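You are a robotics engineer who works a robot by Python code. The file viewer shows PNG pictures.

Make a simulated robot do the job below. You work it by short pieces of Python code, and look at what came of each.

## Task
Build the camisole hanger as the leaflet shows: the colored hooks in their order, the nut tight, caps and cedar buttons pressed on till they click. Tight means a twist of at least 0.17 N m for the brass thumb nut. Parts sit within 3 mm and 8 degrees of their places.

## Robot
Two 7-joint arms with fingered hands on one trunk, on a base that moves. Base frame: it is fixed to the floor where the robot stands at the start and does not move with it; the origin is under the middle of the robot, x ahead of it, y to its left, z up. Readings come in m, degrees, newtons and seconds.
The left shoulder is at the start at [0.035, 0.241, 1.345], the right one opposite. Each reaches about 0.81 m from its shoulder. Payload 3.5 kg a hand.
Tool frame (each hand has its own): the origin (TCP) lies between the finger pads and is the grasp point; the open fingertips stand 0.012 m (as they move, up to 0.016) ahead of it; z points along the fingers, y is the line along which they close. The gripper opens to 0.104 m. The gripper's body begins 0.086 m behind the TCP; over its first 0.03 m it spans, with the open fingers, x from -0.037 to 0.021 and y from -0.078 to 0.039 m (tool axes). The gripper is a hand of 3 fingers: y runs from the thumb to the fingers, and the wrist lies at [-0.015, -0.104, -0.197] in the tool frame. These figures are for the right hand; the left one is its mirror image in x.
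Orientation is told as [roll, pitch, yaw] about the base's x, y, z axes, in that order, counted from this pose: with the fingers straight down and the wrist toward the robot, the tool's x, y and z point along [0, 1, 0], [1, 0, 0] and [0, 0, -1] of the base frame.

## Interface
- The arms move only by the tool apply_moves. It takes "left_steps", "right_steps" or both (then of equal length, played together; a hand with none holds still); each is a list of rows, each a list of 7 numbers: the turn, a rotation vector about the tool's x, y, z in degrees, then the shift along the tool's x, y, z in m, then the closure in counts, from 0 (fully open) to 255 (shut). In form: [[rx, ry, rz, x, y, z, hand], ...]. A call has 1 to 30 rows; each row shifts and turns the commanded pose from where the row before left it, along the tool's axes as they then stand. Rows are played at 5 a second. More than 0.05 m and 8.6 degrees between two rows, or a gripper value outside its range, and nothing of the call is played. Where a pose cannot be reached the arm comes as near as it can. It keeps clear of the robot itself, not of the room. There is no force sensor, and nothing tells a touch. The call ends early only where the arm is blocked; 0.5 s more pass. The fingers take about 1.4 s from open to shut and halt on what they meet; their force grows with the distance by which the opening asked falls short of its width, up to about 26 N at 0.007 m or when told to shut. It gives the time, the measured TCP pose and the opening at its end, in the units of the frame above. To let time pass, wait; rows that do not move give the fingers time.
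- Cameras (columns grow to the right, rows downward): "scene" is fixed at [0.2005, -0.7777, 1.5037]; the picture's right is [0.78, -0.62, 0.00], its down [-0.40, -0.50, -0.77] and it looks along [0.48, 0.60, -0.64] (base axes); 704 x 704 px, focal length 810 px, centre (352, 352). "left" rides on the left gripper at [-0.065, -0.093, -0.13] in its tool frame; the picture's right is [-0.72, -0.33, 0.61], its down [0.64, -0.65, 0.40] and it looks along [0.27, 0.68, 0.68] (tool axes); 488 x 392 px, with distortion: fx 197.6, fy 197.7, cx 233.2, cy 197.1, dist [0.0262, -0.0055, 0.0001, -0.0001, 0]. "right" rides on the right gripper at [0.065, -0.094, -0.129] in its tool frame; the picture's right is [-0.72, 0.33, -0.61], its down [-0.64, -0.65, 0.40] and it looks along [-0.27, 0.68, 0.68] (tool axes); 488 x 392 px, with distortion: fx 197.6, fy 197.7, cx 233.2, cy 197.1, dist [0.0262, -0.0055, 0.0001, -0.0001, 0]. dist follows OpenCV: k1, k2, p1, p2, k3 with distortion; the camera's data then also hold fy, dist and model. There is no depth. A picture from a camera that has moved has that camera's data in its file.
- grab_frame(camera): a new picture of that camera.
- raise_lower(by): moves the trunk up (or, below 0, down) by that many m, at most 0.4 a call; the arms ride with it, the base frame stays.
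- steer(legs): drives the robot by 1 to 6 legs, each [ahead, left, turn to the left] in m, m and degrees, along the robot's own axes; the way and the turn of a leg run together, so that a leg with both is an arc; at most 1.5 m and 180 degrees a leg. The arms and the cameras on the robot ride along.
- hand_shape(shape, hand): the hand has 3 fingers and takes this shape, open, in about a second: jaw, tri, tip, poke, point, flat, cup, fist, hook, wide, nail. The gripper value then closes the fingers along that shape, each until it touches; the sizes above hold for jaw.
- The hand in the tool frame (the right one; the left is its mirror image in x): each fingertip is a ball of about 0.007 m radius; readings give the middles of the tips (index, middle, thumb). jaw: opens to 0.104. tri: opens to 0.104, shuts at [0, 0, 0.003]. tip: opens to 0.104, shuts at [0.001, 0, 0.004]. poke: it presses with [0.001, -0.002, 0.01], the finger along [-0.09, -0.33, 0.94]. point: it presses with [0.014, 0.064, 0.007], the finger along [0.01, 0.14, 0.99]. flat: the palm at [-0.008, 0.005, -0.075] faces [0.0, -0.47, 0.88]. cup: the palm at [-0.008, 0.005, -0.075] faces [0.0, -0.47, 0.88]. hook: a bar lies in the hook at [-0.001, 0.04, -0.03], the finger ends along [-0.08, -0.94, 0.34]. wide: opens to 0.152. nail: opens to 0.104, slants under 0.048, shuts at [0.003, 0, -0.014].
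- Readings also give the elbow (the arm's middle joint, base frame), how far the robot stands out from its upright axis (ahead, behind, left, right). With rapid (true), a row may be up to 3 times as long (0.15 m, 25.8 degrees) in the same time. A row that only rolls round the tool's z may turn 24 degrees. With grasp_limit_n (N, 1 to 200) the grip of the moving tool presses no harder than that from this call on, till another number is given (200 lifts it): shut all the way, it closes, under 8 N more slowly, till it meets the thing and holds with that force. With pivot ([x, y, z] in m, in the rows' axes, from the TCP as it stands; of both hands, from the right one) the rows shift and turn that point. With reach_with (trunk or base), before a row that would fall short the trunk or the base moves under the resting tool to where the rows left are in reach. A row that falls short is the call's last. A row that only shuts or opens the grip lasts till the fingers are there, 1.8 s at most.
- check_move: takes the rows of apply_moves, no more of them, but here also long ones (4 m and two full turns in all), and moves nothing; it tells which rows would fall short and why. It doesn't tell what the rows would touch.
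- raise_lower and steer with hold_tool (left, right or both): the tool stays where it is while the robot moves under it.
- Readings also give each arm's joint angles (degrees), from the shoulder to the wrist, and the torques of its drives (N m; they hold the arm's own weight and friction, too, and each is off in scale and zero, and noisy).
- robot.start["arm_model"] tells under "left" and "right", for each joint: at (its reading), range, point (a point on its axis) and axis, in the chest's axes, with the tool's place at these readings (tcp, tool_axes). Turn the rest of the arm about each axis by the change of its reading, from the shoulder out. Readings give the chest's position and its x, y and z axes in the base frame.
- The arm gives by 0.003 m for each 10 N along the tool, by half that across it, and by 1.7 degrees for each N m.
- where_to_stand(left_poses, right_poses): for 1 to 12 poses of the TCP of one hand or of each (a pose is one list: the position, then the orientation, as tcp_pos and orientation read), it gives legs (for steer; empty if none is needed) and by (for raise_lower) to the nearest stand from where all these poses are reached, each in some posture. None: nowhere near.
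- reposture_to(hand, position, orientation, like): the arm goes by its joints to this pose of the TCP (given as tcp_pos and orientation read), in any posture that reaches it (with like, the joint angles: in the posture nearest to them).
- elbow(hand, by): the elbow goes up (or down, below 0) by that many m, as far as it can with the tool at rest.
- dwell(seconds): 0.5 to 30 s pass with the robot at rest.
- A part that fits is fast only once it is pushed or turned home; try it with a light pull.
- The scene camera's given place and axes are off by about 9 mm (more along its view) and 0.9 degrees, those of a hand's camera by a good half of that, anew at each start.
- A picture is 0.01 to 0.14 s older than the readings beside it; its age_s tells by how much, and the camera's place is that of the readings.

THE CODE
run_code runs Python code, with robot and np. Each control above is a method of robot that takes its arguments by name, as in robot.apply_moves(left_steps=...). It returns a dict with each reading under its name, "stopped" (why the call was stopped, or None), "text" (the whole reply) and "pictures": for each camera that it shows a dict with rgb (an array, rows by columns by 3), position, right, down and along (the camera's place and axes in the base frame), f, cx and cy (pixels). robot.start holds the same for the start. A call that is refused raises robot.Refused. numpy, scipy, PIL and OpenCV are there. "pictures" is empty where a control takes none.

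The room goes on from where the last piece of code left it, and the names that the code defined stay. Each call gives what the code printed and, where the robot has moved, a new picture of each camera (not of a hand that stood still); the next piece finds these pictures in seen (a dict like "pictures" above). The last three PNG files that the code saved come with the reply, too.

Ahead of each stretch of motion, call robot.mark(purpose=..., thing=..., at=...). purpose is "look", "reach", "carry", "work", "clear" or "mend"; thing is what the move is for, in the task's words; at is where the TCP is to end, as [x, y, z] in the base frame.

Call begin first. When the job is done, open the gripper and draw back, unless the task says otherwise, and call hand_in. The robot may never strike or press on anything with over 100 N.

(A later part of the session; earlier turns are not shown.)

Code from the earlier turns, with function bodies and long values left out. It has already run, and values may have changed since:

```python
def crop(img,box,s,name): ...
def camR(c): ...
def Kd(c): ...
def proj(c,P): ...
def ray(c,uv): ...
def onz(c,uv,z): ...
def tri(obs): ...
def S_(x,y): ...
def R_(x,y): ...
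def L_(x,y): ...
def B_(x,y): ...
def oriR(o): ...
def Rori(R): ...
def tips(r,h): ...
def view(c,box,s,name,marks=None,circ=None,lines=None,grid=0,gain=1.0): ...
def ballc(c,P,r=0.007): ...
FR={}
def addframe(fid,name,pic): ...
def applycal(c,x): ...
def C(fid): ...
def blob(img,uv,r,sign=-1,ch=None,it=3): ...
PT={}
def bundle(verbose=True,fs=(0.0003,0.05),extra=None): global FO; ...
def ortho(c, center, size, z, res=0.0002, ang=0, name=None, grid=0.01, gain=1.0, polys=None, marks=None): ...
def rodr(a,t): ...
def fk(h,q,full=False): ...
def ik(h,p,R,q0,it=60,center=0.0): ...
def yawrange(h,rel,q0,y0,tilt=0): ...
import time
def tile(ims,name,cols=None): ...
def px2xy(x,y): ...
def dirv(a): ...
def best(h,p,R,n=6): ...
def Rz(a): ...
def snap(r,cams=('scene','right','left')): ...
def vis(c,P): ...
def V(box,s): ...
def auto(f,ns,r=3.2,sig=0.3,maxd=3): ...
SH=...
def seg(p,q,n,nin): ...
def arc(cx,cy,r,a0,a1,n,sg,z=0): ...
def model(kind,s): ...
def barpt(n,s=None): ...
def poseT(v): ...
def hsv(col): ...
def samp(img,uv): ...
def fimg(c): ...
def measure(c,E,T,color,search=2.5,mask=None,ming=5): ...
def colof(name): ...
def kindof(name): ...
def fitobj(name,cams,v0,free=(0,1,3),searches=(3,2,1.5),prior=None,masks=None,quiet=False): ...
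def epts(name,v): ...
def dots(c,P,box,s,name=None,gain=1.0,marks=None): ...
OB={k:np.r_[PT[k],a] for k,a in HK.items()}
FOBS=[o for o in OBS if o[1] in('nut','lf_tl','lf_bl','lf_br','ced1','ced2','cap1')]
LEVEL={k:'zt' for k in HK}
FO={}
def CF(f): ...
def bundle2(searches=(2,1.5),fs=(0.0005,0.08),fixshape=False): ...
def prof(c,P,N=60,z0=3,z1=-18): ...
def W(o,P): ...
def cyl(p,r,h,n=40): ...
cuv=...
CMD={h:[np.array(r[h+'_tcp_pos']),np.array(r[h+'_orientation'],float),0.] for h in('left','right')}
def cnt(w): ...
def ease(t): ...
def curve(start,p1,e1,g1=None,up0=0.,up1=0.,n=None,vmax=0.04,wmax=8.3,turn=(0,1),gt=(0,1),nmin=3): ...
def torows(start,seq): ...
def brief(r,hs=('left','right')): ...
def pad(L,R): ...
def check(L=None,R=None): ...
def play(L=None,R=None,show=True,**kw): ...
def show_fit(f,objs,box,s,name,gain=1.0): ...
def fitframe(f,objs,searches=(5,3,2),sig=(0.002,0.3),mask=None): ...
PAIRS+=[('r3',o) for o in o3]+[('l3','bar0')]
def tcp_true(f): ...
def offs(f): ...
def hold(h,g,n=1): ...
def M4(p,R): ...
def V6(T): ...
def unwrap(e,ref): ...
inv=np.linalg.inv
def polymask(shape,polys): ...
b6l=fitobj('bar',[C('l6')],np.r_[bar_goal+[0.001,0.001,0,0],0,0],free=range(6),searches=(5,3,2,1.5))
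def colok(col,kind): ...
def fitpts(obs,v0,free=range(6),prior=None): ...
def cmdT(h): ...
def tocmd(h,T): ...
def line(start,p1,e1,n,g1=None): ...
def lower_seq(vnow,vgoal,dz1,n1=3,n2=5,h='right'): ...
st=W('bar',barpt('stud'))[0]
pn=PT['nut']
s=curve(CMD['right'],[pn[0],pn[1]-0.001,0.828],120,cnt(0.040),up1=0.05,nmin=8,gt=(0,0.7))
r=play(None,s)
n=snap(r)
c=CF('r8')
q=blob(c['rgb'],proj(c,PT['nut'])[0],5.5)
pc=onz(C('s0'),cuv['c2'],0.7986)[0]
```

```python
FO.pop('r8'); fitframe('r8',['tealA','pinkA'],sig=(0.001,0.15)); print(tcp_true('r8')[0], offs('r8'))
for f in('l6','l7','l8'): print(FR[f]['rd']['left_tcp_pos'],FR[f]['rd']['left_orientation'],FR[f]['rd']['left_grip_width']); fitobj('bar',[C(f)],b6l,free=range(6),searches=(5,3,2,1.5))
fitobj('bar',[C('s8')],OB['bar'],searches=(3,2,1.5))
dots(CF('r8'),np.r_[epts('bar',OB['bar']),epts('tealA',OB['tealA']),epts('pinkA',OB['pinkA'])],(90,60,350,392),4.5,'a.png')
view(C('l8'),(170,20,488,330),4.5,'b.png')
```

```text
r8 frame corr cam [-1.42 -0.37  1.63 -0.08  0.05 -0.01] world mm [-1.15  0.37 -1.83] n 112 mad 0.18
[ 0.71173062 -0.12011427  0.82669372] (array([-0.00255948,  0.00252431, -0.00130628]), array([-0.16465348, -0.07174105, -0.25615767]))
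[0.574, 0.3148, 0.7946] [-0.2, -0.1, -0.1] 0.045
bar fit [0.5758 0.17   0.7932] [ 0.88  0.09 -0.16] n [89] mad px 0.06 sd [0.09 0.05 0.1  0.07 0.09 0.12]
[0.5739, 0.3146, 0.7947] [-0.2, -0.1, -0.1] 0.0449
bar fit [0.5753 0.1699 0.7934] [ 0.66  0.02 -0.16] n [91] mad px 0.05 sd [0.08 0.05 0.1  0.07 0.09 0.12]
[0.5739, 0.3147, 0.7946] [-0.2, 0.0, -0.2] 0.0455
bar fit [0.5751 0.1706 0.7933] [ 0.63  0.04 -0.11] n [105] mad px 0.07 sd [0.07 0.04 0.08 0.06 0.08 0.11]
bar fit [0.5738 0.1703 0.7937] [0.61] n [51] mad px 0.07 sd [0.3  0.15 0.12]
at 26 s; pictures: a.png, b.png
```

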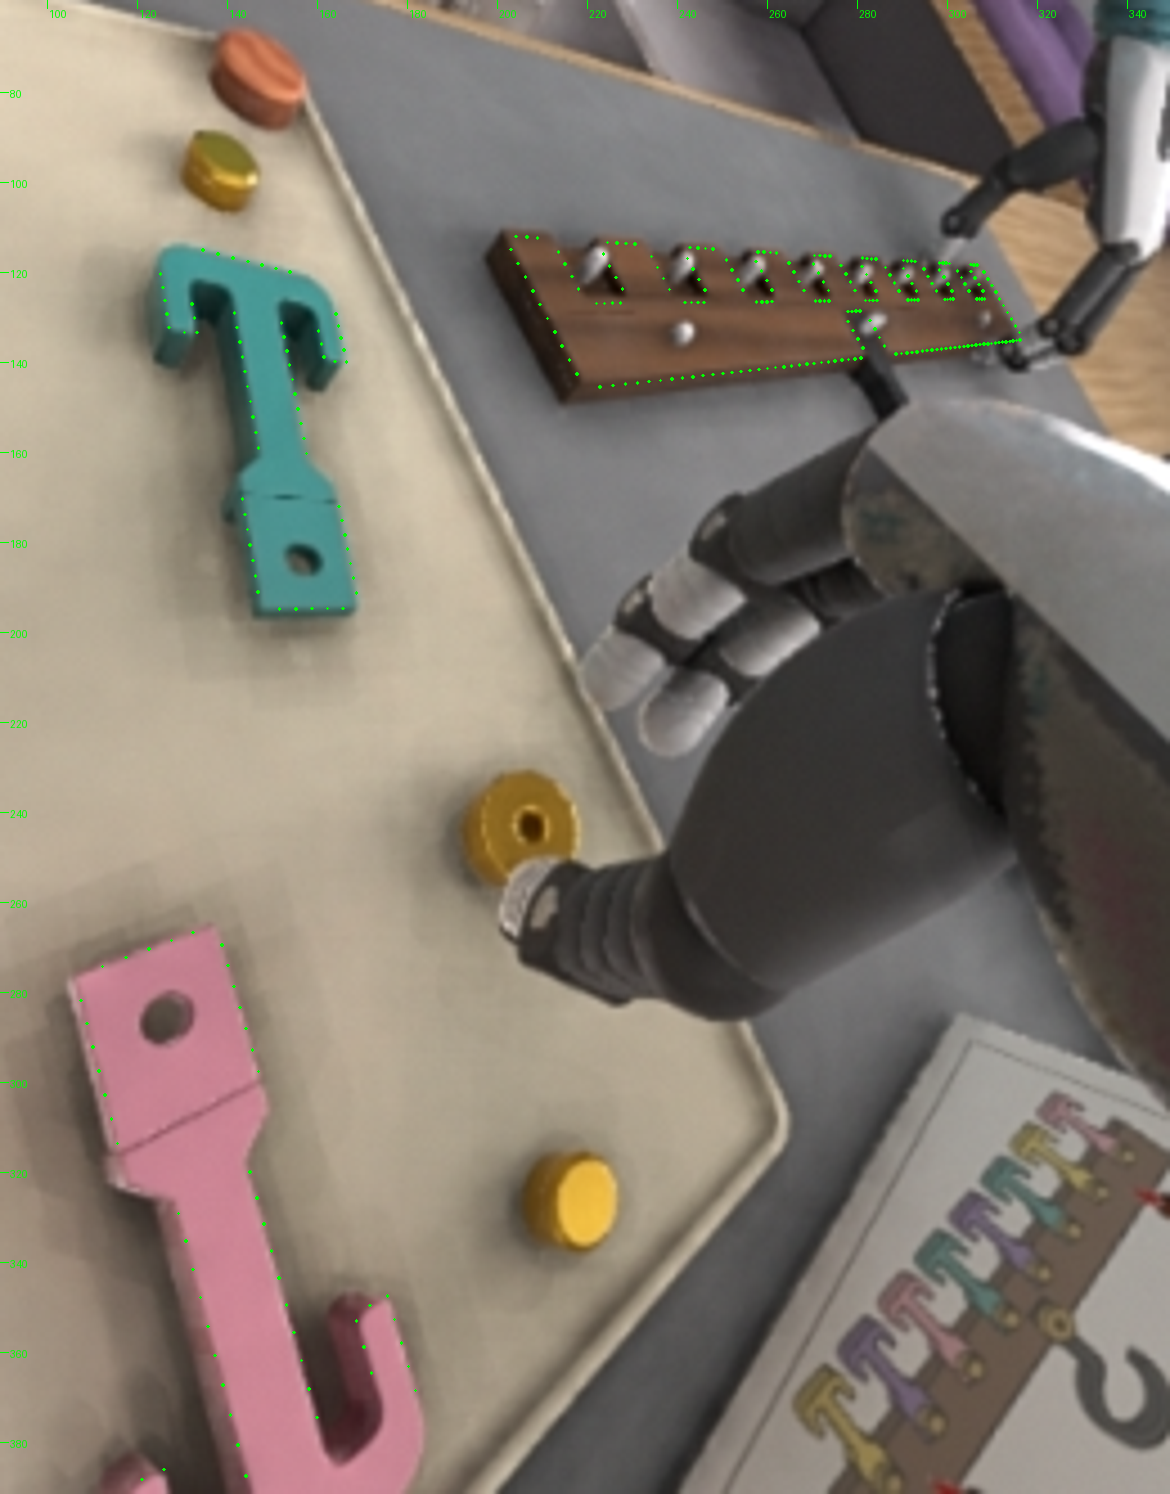

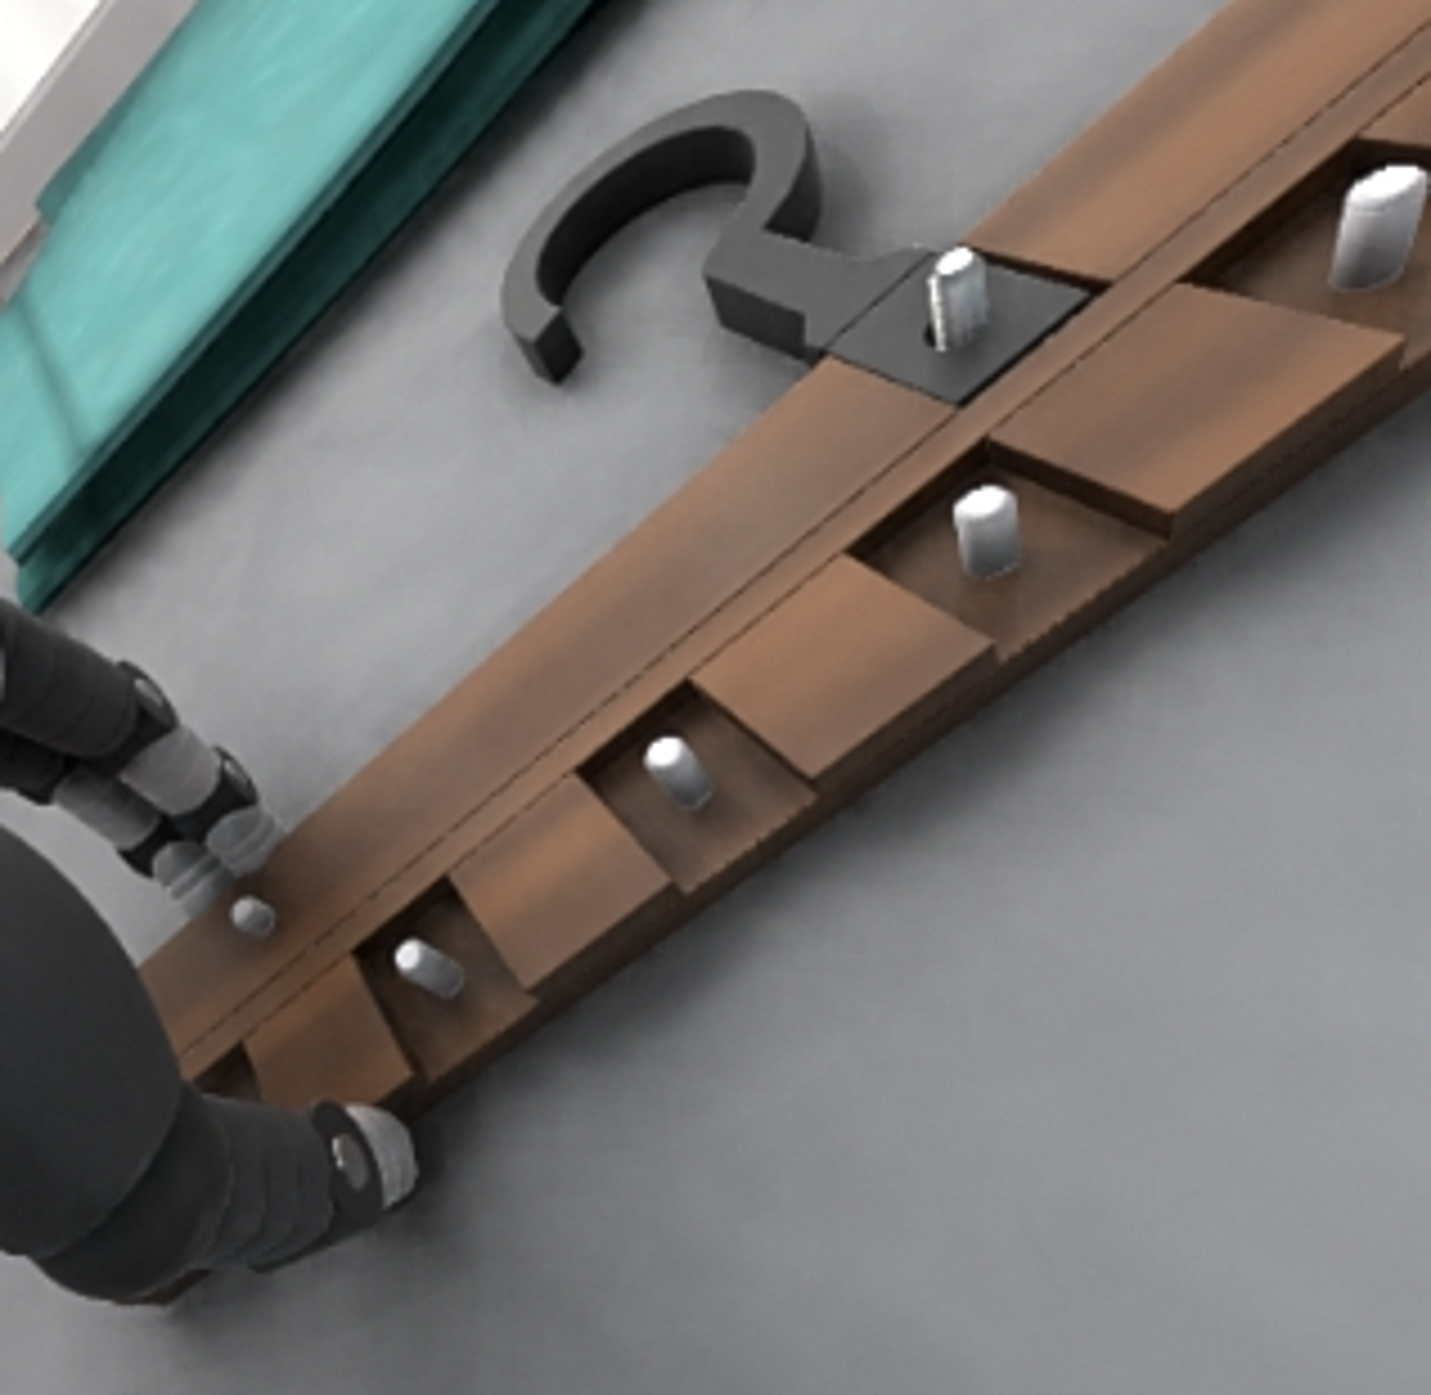

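```python
OB['bar6']=OB['bar'].copy(); LEVEL['bar6']='zb'
OB['bar']=np.array([0.5745,0.1703,SH['zb']*1e-3,0.62]); LEVEL['bar']='zb'
fitframe('l8',['bar'],sig=(0.001,0.15)); fitframe('r8',['tealA','pinkA','bar'],sig=(0.001,0.15))
PAIRS+=[('r8','tealA'),('r8','pinkA'),('r8','bar'),('l8','bar'),('s8','bar'),('r6','bar6'),('l6','bar6'),('r4','pinkB'),('r4','purB'),('r4','tealA'),('r4','yelA'),('l4','bar0')]
FOBS.append(('r8','nut',q,0.3))
t=time.time(); bundle2(fs=(0.0006,0.1)); print(time.time()-t)
for f,os in [('r8',['tealA','pinkA']),('r3',['tealA','yelA','purB','pinkB']),('r4',['tealA','yelA','purB']),('r2',['tealA','pinkA'])]:
    for o in os: print(f,end=' '); fitobj(o,[CF(f)],OB[o],free=(0,1,2,3))
```

```text
l8 frame corr cam [ 0.03 -0.07 -0.73 -0.03  0.07 -0.  ] world mm [-0.46 -0.26  0.51] n 106 mad 0.07
r8 frame corr cam [-1.84 -0.91  1.28 -0.2   0.22 -0.12] world mm [-1.78 -0.02 -1.64] n 292 mad 0.19
cost 747 n 4694
scene [ -4.59   3.48 -18.89  -0.34  -0.96   0.23] sd [0.97 1.02 1.18 0.04 0.05 0.05]
right [ 7.02 -0.82 -3.96 -0.47 -0.46 -0.34] sd [0.64 0.48 0.72 0.06 0.05 0.06]
left [ 1.42 -0.98  9.46 -0.2   0.19 -0.18] sd [0.67 0.53 0.81 0.07 0.06 0.06]
{'a1': (10.88, 0.13), 'w1': (9.91, 0.02), 'w2': (5.0, 0.02), 'w3': (18.83, 0.03), 'w4': (13.67, 0.04), 'a2': (-52.3, 0.15), 'a3': (-75.91, 0.14), 'ba1': (11.22, 0.68), 'bw1': (9.65, 0.07), 'bw2': (5.18, 0.07), 'bcx': (-77.65, 0.68), 'bcy': (0.13, 0.21), 'bro': (30.53, 0.07), 'bri': (22.07, 0.08), 'L': (200.01, 0.15), 'W': (27.75, 0.03), 'pw': (10.91, 0.02), 'pf': (-2.8, 0.03), 'pb': (3.09, 0.06), 'pitch': (48.02, 0.04), 'pinx': (-14.81, 0.16), 'pinh': (6.3, 0.31), 'studx': (15.24, 0.46), 'studh': (9.61, 0.68), 'cpx': (15.09, 0.4), 'cpy': (143.8, 0.4), 'cph': (6.66, 0.54), 'zt': (800.9, 0.97), 'zb': (793.5, 0.97)}
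l0 [-0.61  0.29  1.17  0.01 -0.08  0.01]
l1 [ 0.19  0.06 -0.54 -0.08 -0.01  0.03]
l2 [-0.21  0.53  0.38 -0.02 -0.02 -0.  ]
l3 [ 0.63 -0.45  0.    0.05  0.05 -0.06]
l4 [-0.13 -0.42  0.05  0.06  0.02  0.04]
l6 [ 0.33 -0.45 -0.3  -0.    0.05 -0.02]
l8 [ 0.16  0.33 -0.63 -0.03  0.03 -0.01]
r0 [ 0.28  0.41 -0.81 -0.07 -0.11 -0.03]
r1 [ 0.68 -0.31 -0.14 -0.03 -0.01  0.05]
r2 [ 0.1  -0.02  0.58  0.16  0.02 -0.07]
r3 [-0.21  0.21 -0.24 -0.04 -0.03  0.07]
r4 [ 0.13  0.54 -0.07  0.01  0.03  0.02]
r6 [ 0.74 -0.76 -0.19  0.04  0.07  0.01]
r8 [-1.31  0.    0.82 -0.09  0.04 -0.06]
bar [0.5744 0.1701 0.7935 0.6049]
bar0 [ 0.5465  0.1862  0.7935 15.939 ]
bar6 [0.5758 0.1689 0.7935 0.8212]
black [  0.586   -0.2895   0.8009 -88.5113]
pinkA [  0.7132  -0.1967   0.8009 173.3363]
pinkB [   0.5066   -0.4915    0.8009 -107.5165]
purA [  0.7757  -0.3464   0.8009 -89.5069]
purB [  0.533   -0.3503   0.8009 167.0314]
tealA [  0.6448  -0.144    0.8009 -14.9243]
tealB [  0.6595  -0.5215   0.8009 -81.6631]
yelA [  0.6697  -0.2822   0.8009 100.4009]
yelB [  0.6501  -0.4113   0.8009 189.0071]
cap1 [ 0.539  -0.1141  0.7975]
ced1 [ 0.5071 -0.0911  0.799 ]
ced2 [ 0.5184 -0.2279  0.7984]
lf_bl [ 0.8285 -0.0019  0.7859]
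lf_br [ 0.8565 -0.419   0.7815]
lf_tl [0.9775 0.005  1.0447]
nut [ 0.7151 -0.122   0.8004]
32.532896757125854
r8 tealA fit [ 0.6446 -0.1438  0.8007] [-14.88] n [64] mad px 0.14 sd [0.24 0.24 0.38 0.13]
r8 pinkA fit [ 0.7133 -0.1968  0.8012] [173.33] n [49] mad px 0.22 sd [0.12 0.18 0.68 0.1 ]
r3 tealA fit [ 0.6446 -0.1435  0.8004] [-14.89] n [63] mad px 0.1 sd [0.18 0.43 0.45 0.14]
r3 yelA fit [ 0.6697 -0.2822  0.8021] [100.47] n [46] mad px 0.1 sd [0.05 0.1  0.44 0.07]
r3 purB fit [ 0.5331 -0.3501  0.801 ] [166.89] n [62] mad px 0.19 sd [0.22 0.18 0.43 0.15]
r3 pinkB fit [ 0.5066 -0.4913  0.801 ] [-107.67] n [62] mad px 0.12 sd [0.43 0.39 0.49 0.13]
r4 tealA fit [ 0.6447 -0.1435  0.8006] [-14.88] n [57] mad px 0.09 sd [0.22 0.49 0.37 0.14]
r4 yelA fit [ 0.6697 -0.2822  0.8013] [100.41] n [45] mad px 0.1 sd [0.04 0.08 0.24 0.06]
r4 purB fit [ 0.533  -0.3503  0.801 ] [167.14] n [62] mad px 0.1 sd [0.19 0.13 0.27 0.1 ]
r2 tealA fit [ 0.6452 -0.1446  0.8001] [-15.13] n [46] mad px 0.11 sd [0.48 0.63 1.09 0.17]
r2 pinkA fit [ 0.7131 -0.197   0.8006] [173.37] n [64] mad px 0.07 sd [0.96 0.92 1.14 0.19]
at 26 s; pictures: none, as the robot has not moved
```

```python
o=offs('r8'); print(o)
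pn=PT['nut']; Rn=oriR([0,0,120])
tgt=np.r_[(pn-Rn@[-0.0007,0.001,0])[:2],0.7998]-o[0]*[0.8,0.8,0.5]
robot.mark(purpose='reach',thing='brass thumb nut',at=tgt.round(4).tolist())
s=curve(CMD['right'],tgt,120,up1=0.014,nmin=4)
s+=[[s[-1][0],s[-1][1],255]]
r=play(None,s,grasp_limit_n=20); n=snap(r); f='r%d'%n; print(n)
fitframe(f,['tealA','pinkA','bar'],sig=(0.001,0.15)); print(tcp_true(f)[0])
c=CF(f); view(c,(190,195,270,275),14,'a.png',lines=[proj(c,L) for L in cyl(PT['nut'],0.012,0.011)],gain=1.2,circ=ballc(c,tips(r,'right')))
```

```text
(array([-0.00205638,  0.00188765, -0.0008602 ]), array([-0.19315711, -0.04351862, -0.23227086]))
t 29.0 stopped None chest [0.1997, 0.069, 1.2218]
right [0.7158, -0.1235, 0.8006] [-0.1, -0.1, 119.8] w 0.0176 err mm [-0.9  1.3  0.4] [ 0.1 -0.  -0.2] 
  q [25.6, 49.9, -15.3, 70.5, 88.6, -90.3, -98.9] elbow [0.5151, -0.2917, 1.0386] 
  tips [[0.0085, 0.0143, 0.004], [-0.009, 0.0155, 0.004], [-0.0005, -0.016, 0.0024]] 
  tq [8.34, 7.61, 4.44, 2.81, 0.52, -0.07, 0.11]
9
r9 frame corr cam [-0.63  0.96  0.39 -0.08  0.02 -0.19] world mm [ 0.51 -0.36 -1.04] n 271 mad 0.17
[ 0.71663076 -0.12384111  0.79959471]
at 29 s; pictures: scene, right, a.png
```

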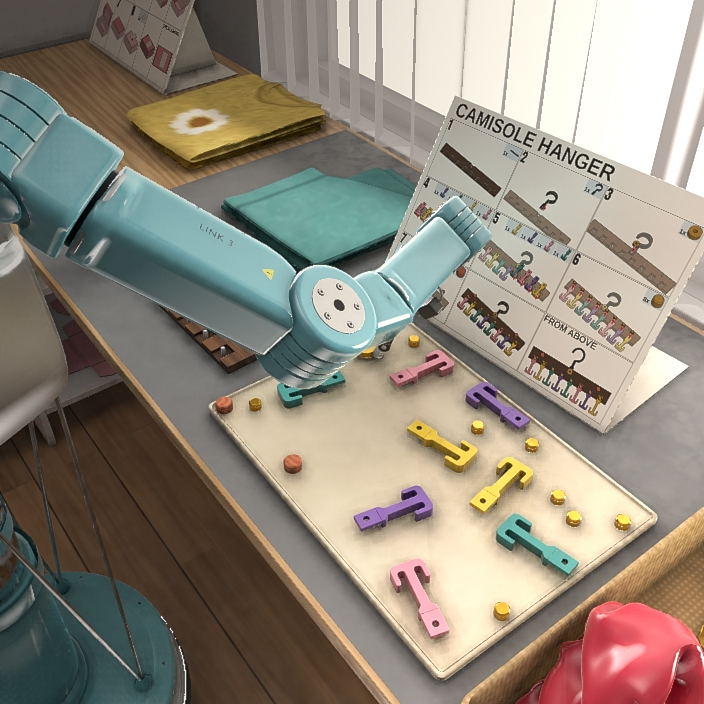

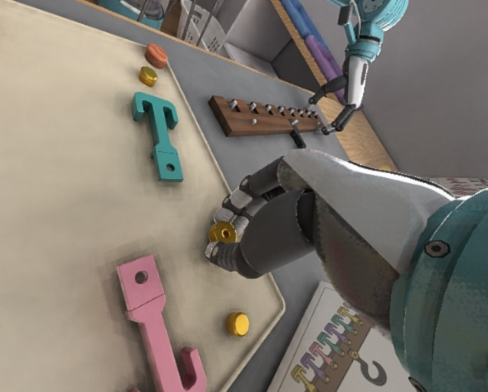

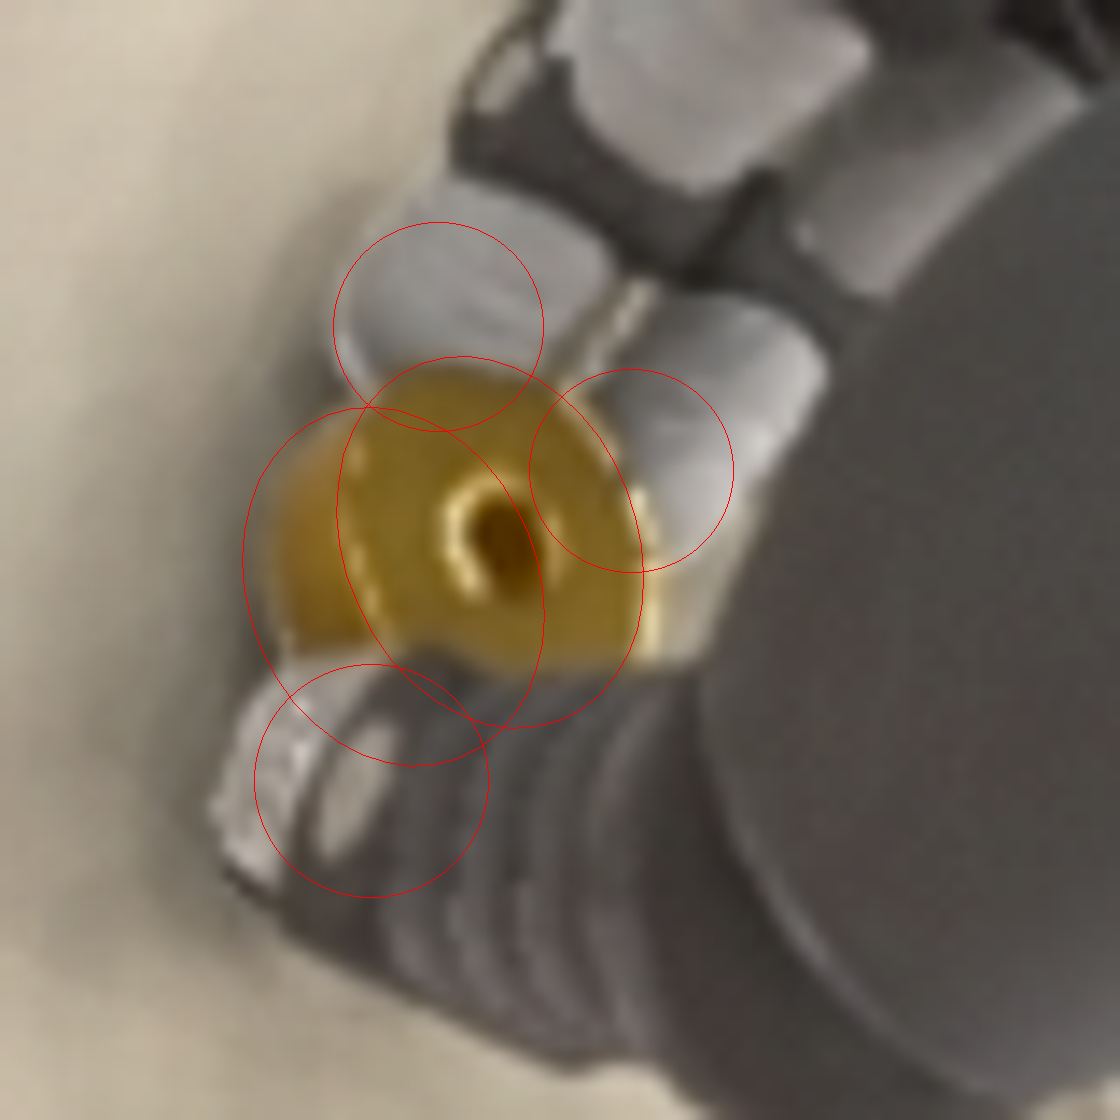

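```python
st=W('bar',barpt('stud'))[0]; print(st)
hn=onz(c,V((190,195),14)(502,543),PT['nut'][2])[0]; pT,RT=tcp_true(f); nin=RT.T@(hn-pT); print('nut in hand',nin)
for y in (200,185):
    tgt=np.r_[(st-oriR([0,0,y])@nin)[:2]-[0.0005,0.001],0.822]
    s=curve(CMD['right'],tgt,y,up0=0.07,up1=0.05,turn=(0.05,0.95),nmin=14)
    ck=check(None,s+line(s[-1],tgt-[0,0,0.015],[0,0,y],2))
    if 'every row' in ck['text']: break
robot.mark(purpose='carry',thing='brass thumb nut',at=tgt.round(4).tolist())
r=play(None,s); n=snap(r); print(n)
```

```text
[0.58966578 0.1702514  0.80311508]
nut in hand [-0.00014898  0.00227983 -0.00077999]
check 18 rows: every row is in reach
right fingertips at the last pose, as now bent (base frame): [[0.581, 0.158, 0.803], [0.574, 0.174, 0.803], [0.607, 0.177, 0.804]]
t 32.7 stopped None chest [0.1999, 0.069, 1.2213]
right [0.5931, 0.1707, 0.8204] [0.1, -0.2, -160.2] w 0.0169 err mm [ 1.7  0.8 -1.6] [-0.2  0.2 -0.2] 
  q [67.1, 9.4, -74.6, 54.6, 89.8, -104.2, -126.8] elbow [0.5733, -0.0322, 1.0769] 
  tips [[0.009, 0.0141, 0.0039], [-0.0087, 0.0155, 0.0038], [-0.0005, -0.016, 0.0024]] 
  tq [14.15, -0.59, 4.3, 2.62, 0.38, -0.36, 0.17]
10
at 33 s; pictures: scene, right
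```

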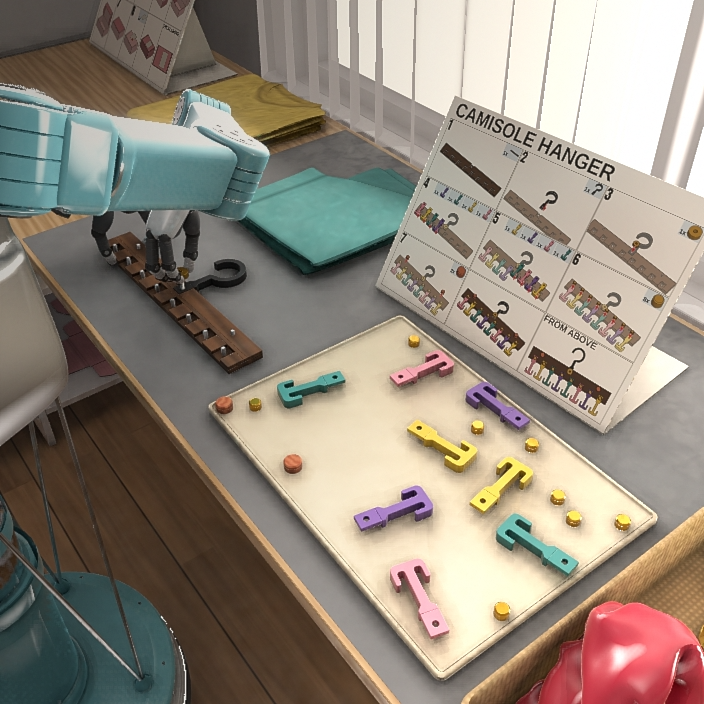

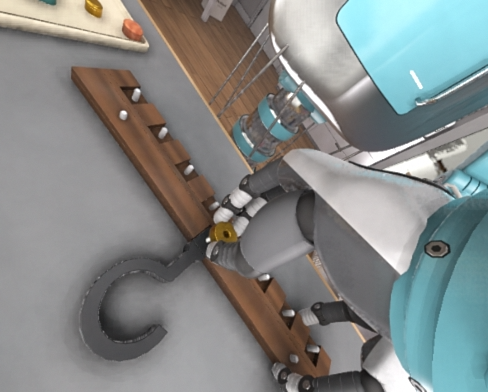

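```python
def reg(n,cams='rl',sig=(0.0012,0.15)):
    for k in cams: fitframe(k+str(n),['bar'],sig=sig)
reg(10); print(tcp_true('r10')[0],offs('r10'))
pT,RT=tcp_true('r10'); pn=pT+RT@nin; print(pn,st)
cr,cl=CF('r10'),CF('l10')
def cylv(c,p,r_,h,half=30,s=14,name=None,gain=1.3,extra=()):
    u=proj(c,p-[0,0,h/2])[0]; b=[int(u[0]-half),int(u[1]-half)]; b+=[b[0]+2*half,b[1]+2*half]
    L=[proj(c,x) for x in cyl(p,r_,h)]
    for e in extra: L+=[proj(c,x) for x in cyl(*e)]
    print('box',b); return view(c,b,s,name,lines=L,gain=gain,grid=10)
cylv(cr,pn,0.012,0.011,35,14,'a.png',extra=[(st,0.0027,0.0103)]); cylv(cl,pn,0.012,0.011,45,12,'b.png',extra=[(st,0.0027,0.0103)])
```

```text
r10 frame corr cam [ 2.04  0.81 -0.33 -0.14 -0.26  0.01] world mm [-0.56  1.82  1.15] n 170 mad 0.15
l10 frame corr cam [-0.64  1.46 -0.7   0.02  0.02 -0.04] world mm [-1.21  1.22  0.27] n 85 mad 0.05
[0.59325923 0.17241081 0.82096784] (array([ 0.00190016,  0.00251966, -0.00103216]), array([ 0.23368768,  0.06957315, -0.18887351]))
[0.59106187 0.17178096 0.82174445] [0.58966578 0.1702514  0.80311508]
box [186, 200, 256, 270]
box [330, 17, 420, 107]
at 33 s; pictures: a.png, b.png
```

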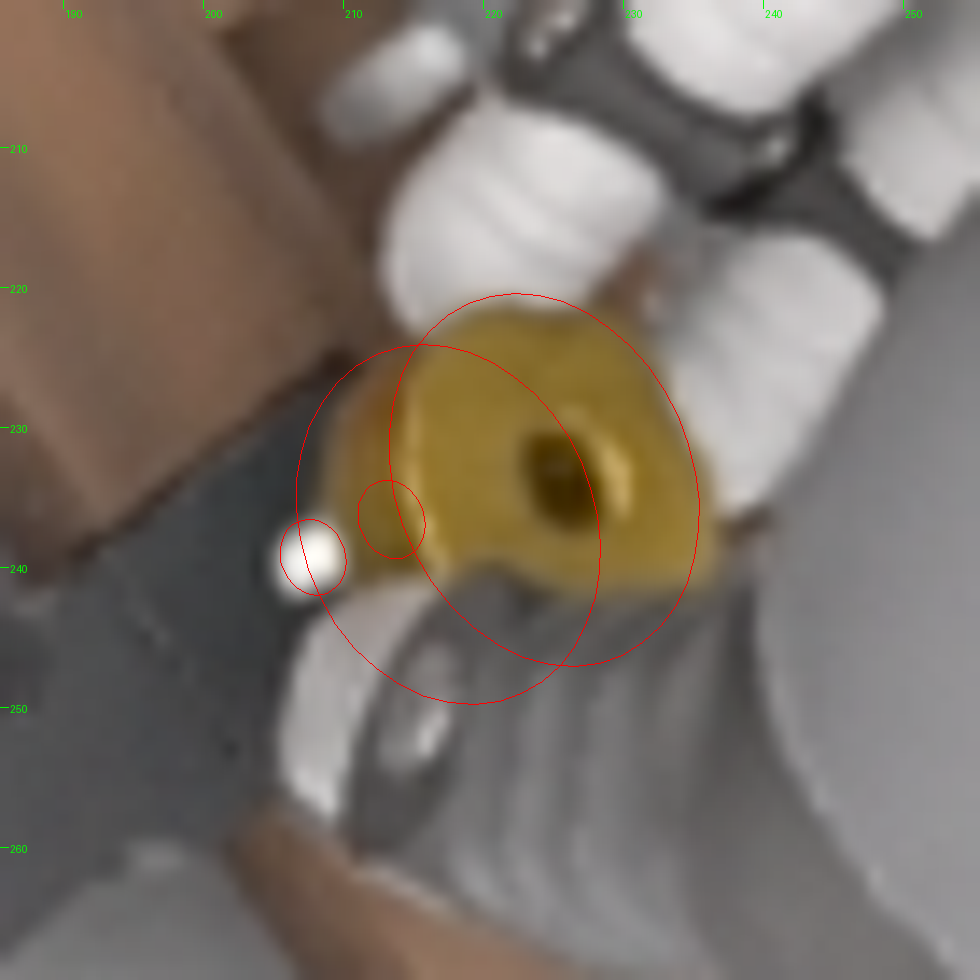

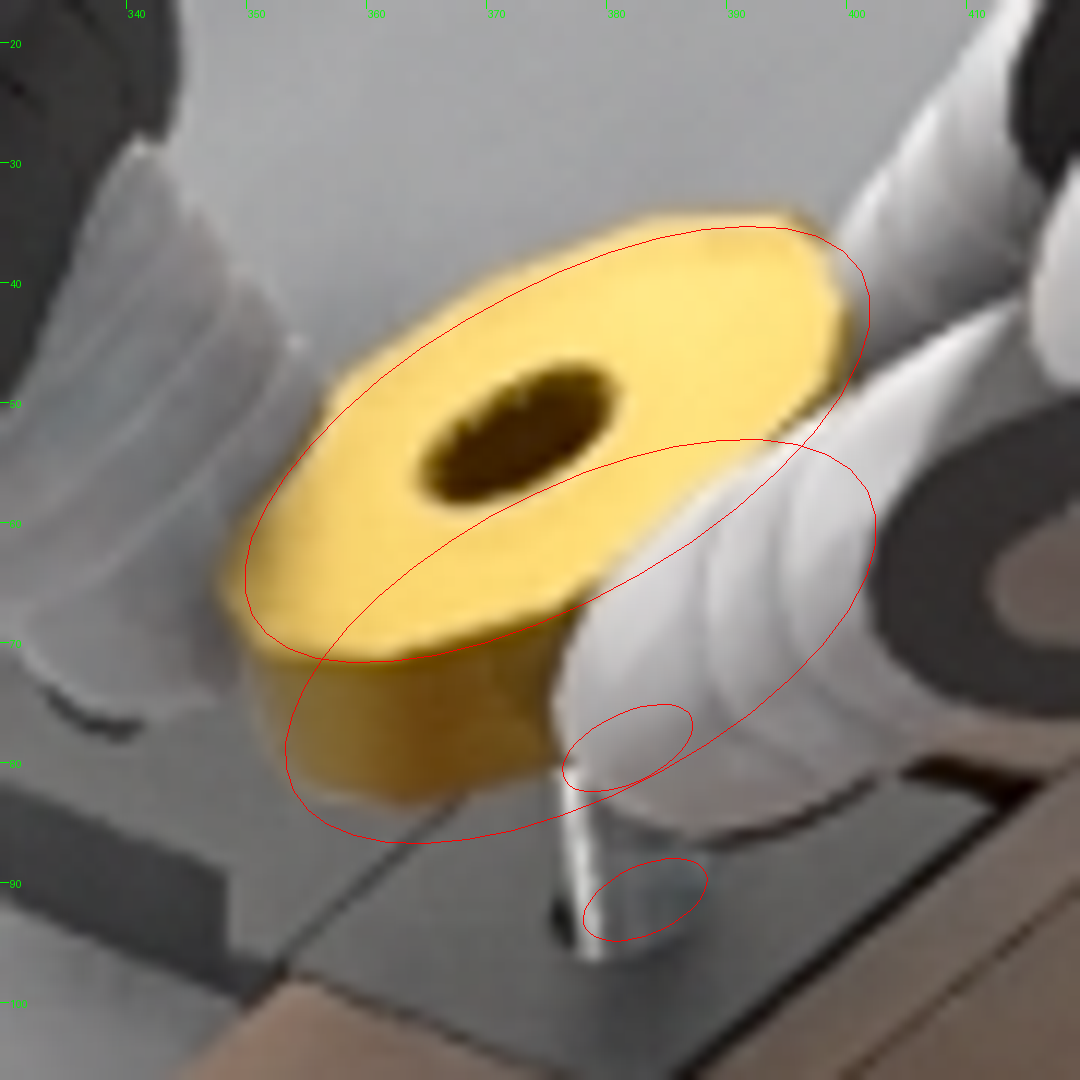

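```python
a=V((186,200),14); b=V((330,17),12)
pn,e=tri([(cr,a(566,482)),(cl,b(517,433))]); print(pn,e,st)
print('stud base',tri([(cr,a(305,560)),(cl,b(643,920))]))
print('in hand',RT.T@(pn-pT))
cylv(CF('l8'),st,0.0027,0.0103,25,18,'a.png')
cylv(cl,pn,0.012,0.010,45,12,'b.png',extra=[(st,0.0027,0.0103)])
cylv(C('s10'),pn,0.012,0.010,25,18,'c.png',extra=[(st,0.0027,0.0103)])
```

```text
[0.59129868 0.17247404 0.82305234] [array([-0. , -0.1]), array([-0.2,  0.2])] [0.58966578 0.1702514  0.80311508]
stud base (array([0.58962151, 0.17031585, 0.79156278]), [array([0. , 0.1]), array([ 0.2, -0.1])])
in hand [-0.00071545  0.00182055 -0.00208965]
box [357, 61, 407, 111]
box [328, 15, 418, 105]
box [154, 248, 204, 298]
at 33 s; pictures: a.png, b.png, c.png
```

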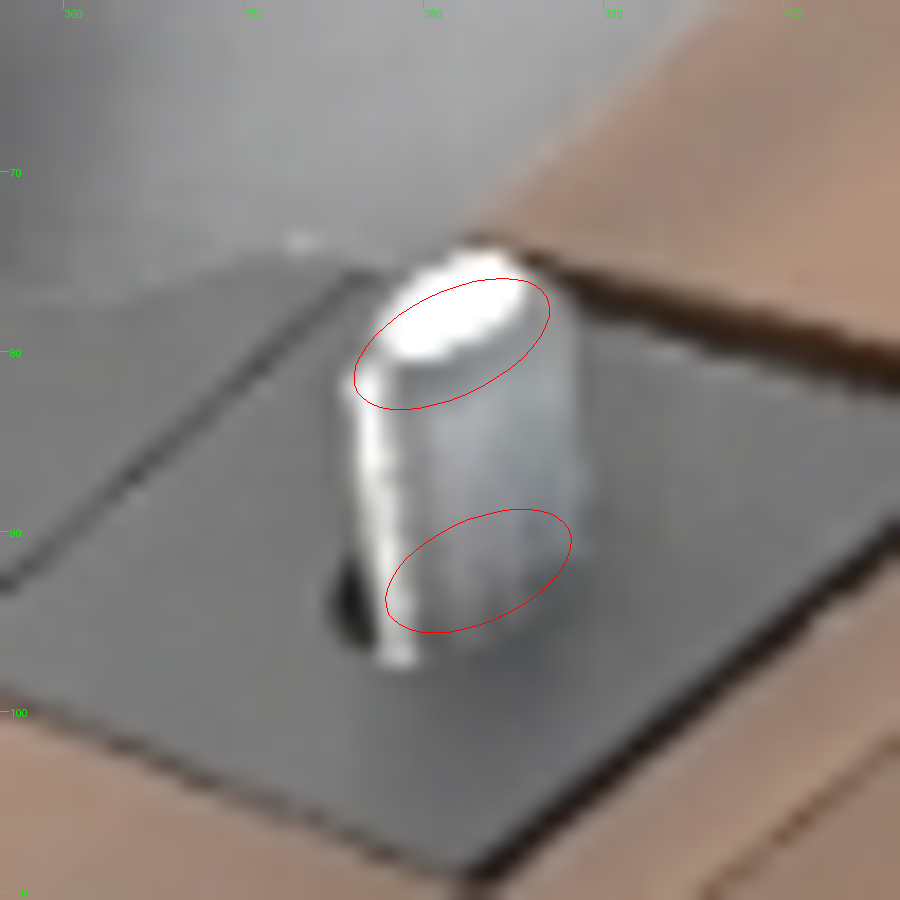

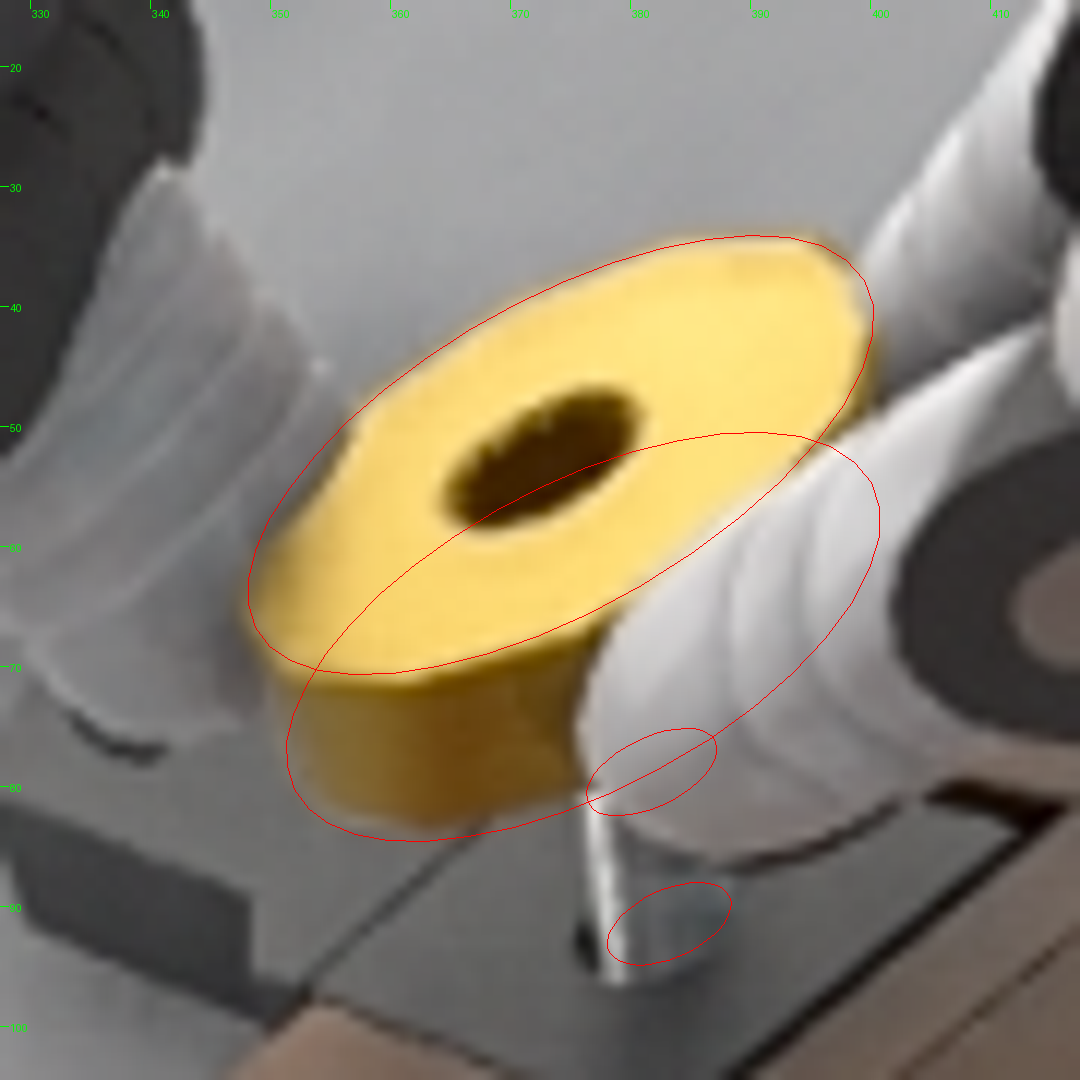

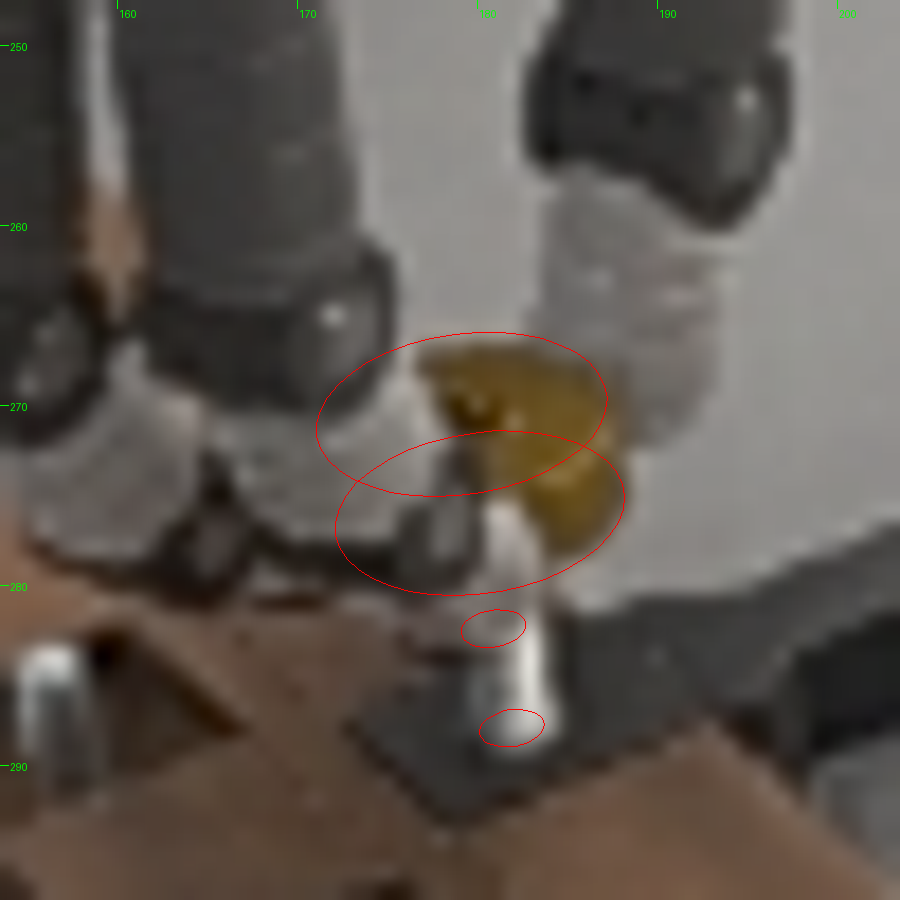

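```python
p0=CMD['right'][0]; d=np.r_[st[:2]-pn[:2],0]
s=line(CMD['right'],p0+d+[0,0,-0.006],CMD['right'][1],2); s+=line(s[-1],p0+d+[0,0,-0.0125],CMD['right'][1],4)
robot.mark(purpose='carry',thing='brass thumb nut',at=s[-1][0].round(4).tolist())
r=play(None,s); n=snap(r); print(n); reg(n)
pT,RT=tcp_true('r%d'%n); nin=np.array([-0.0007,0.0018,-0.0021]); pe=pT+RT@nin; print(pT,pe)
cr,cl=CF('r%d'%n),CF('l%d'%n)
cylv(cr,pe,0.012,0.010,35,14,'a.png'); cylv(cl,pe,0.012,0.010,45,12,'b.png')
```

```text
t 34.2 stopped None chest [0.1999, 0.069, 1.2214]
right [0.5899, 0.1682, 0.8096] [0.1, -0.2, -160.4] w 0.0173 err mm [0.2 0.5 0.1] [-0.2  0.2 -0.4] 
  q [65.9, 9.2, -74.9, 53.7, 89.0, -103.1, -127.8] elbow [0.5728, -0.0315, 1.0705] 
  tips [[0.0091, 0.0142, 0.0031], [-0.0087, 0.0155, 0.0038], [-0.0005, -0.016, 0.0024]] 
  tq [13.28, -1.08, 3.48, 1.96, 0.2, -0.41, 0.11]
11
r11 frame corr cam [ 2.1   1.18 -0.68 -0.09 -0.3  -0.15] world mm [-0.19  2.15  1.27] n 167 mad 0.14
l11 frame corr cam [-0.85  1.19 -0.49 -0.11  0.01 -0.13] world mm [-0.83  1.25  0.37] n 79 mad 0.06
[0.59035794 0.17013337 0.81031484] [0.58842185 0.17018772 0.81240974]
box [189, 199, 259, 269]
box [338, 28, 428, 118]
at 34 s; pictures: scene, right, a.png, b.png
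```

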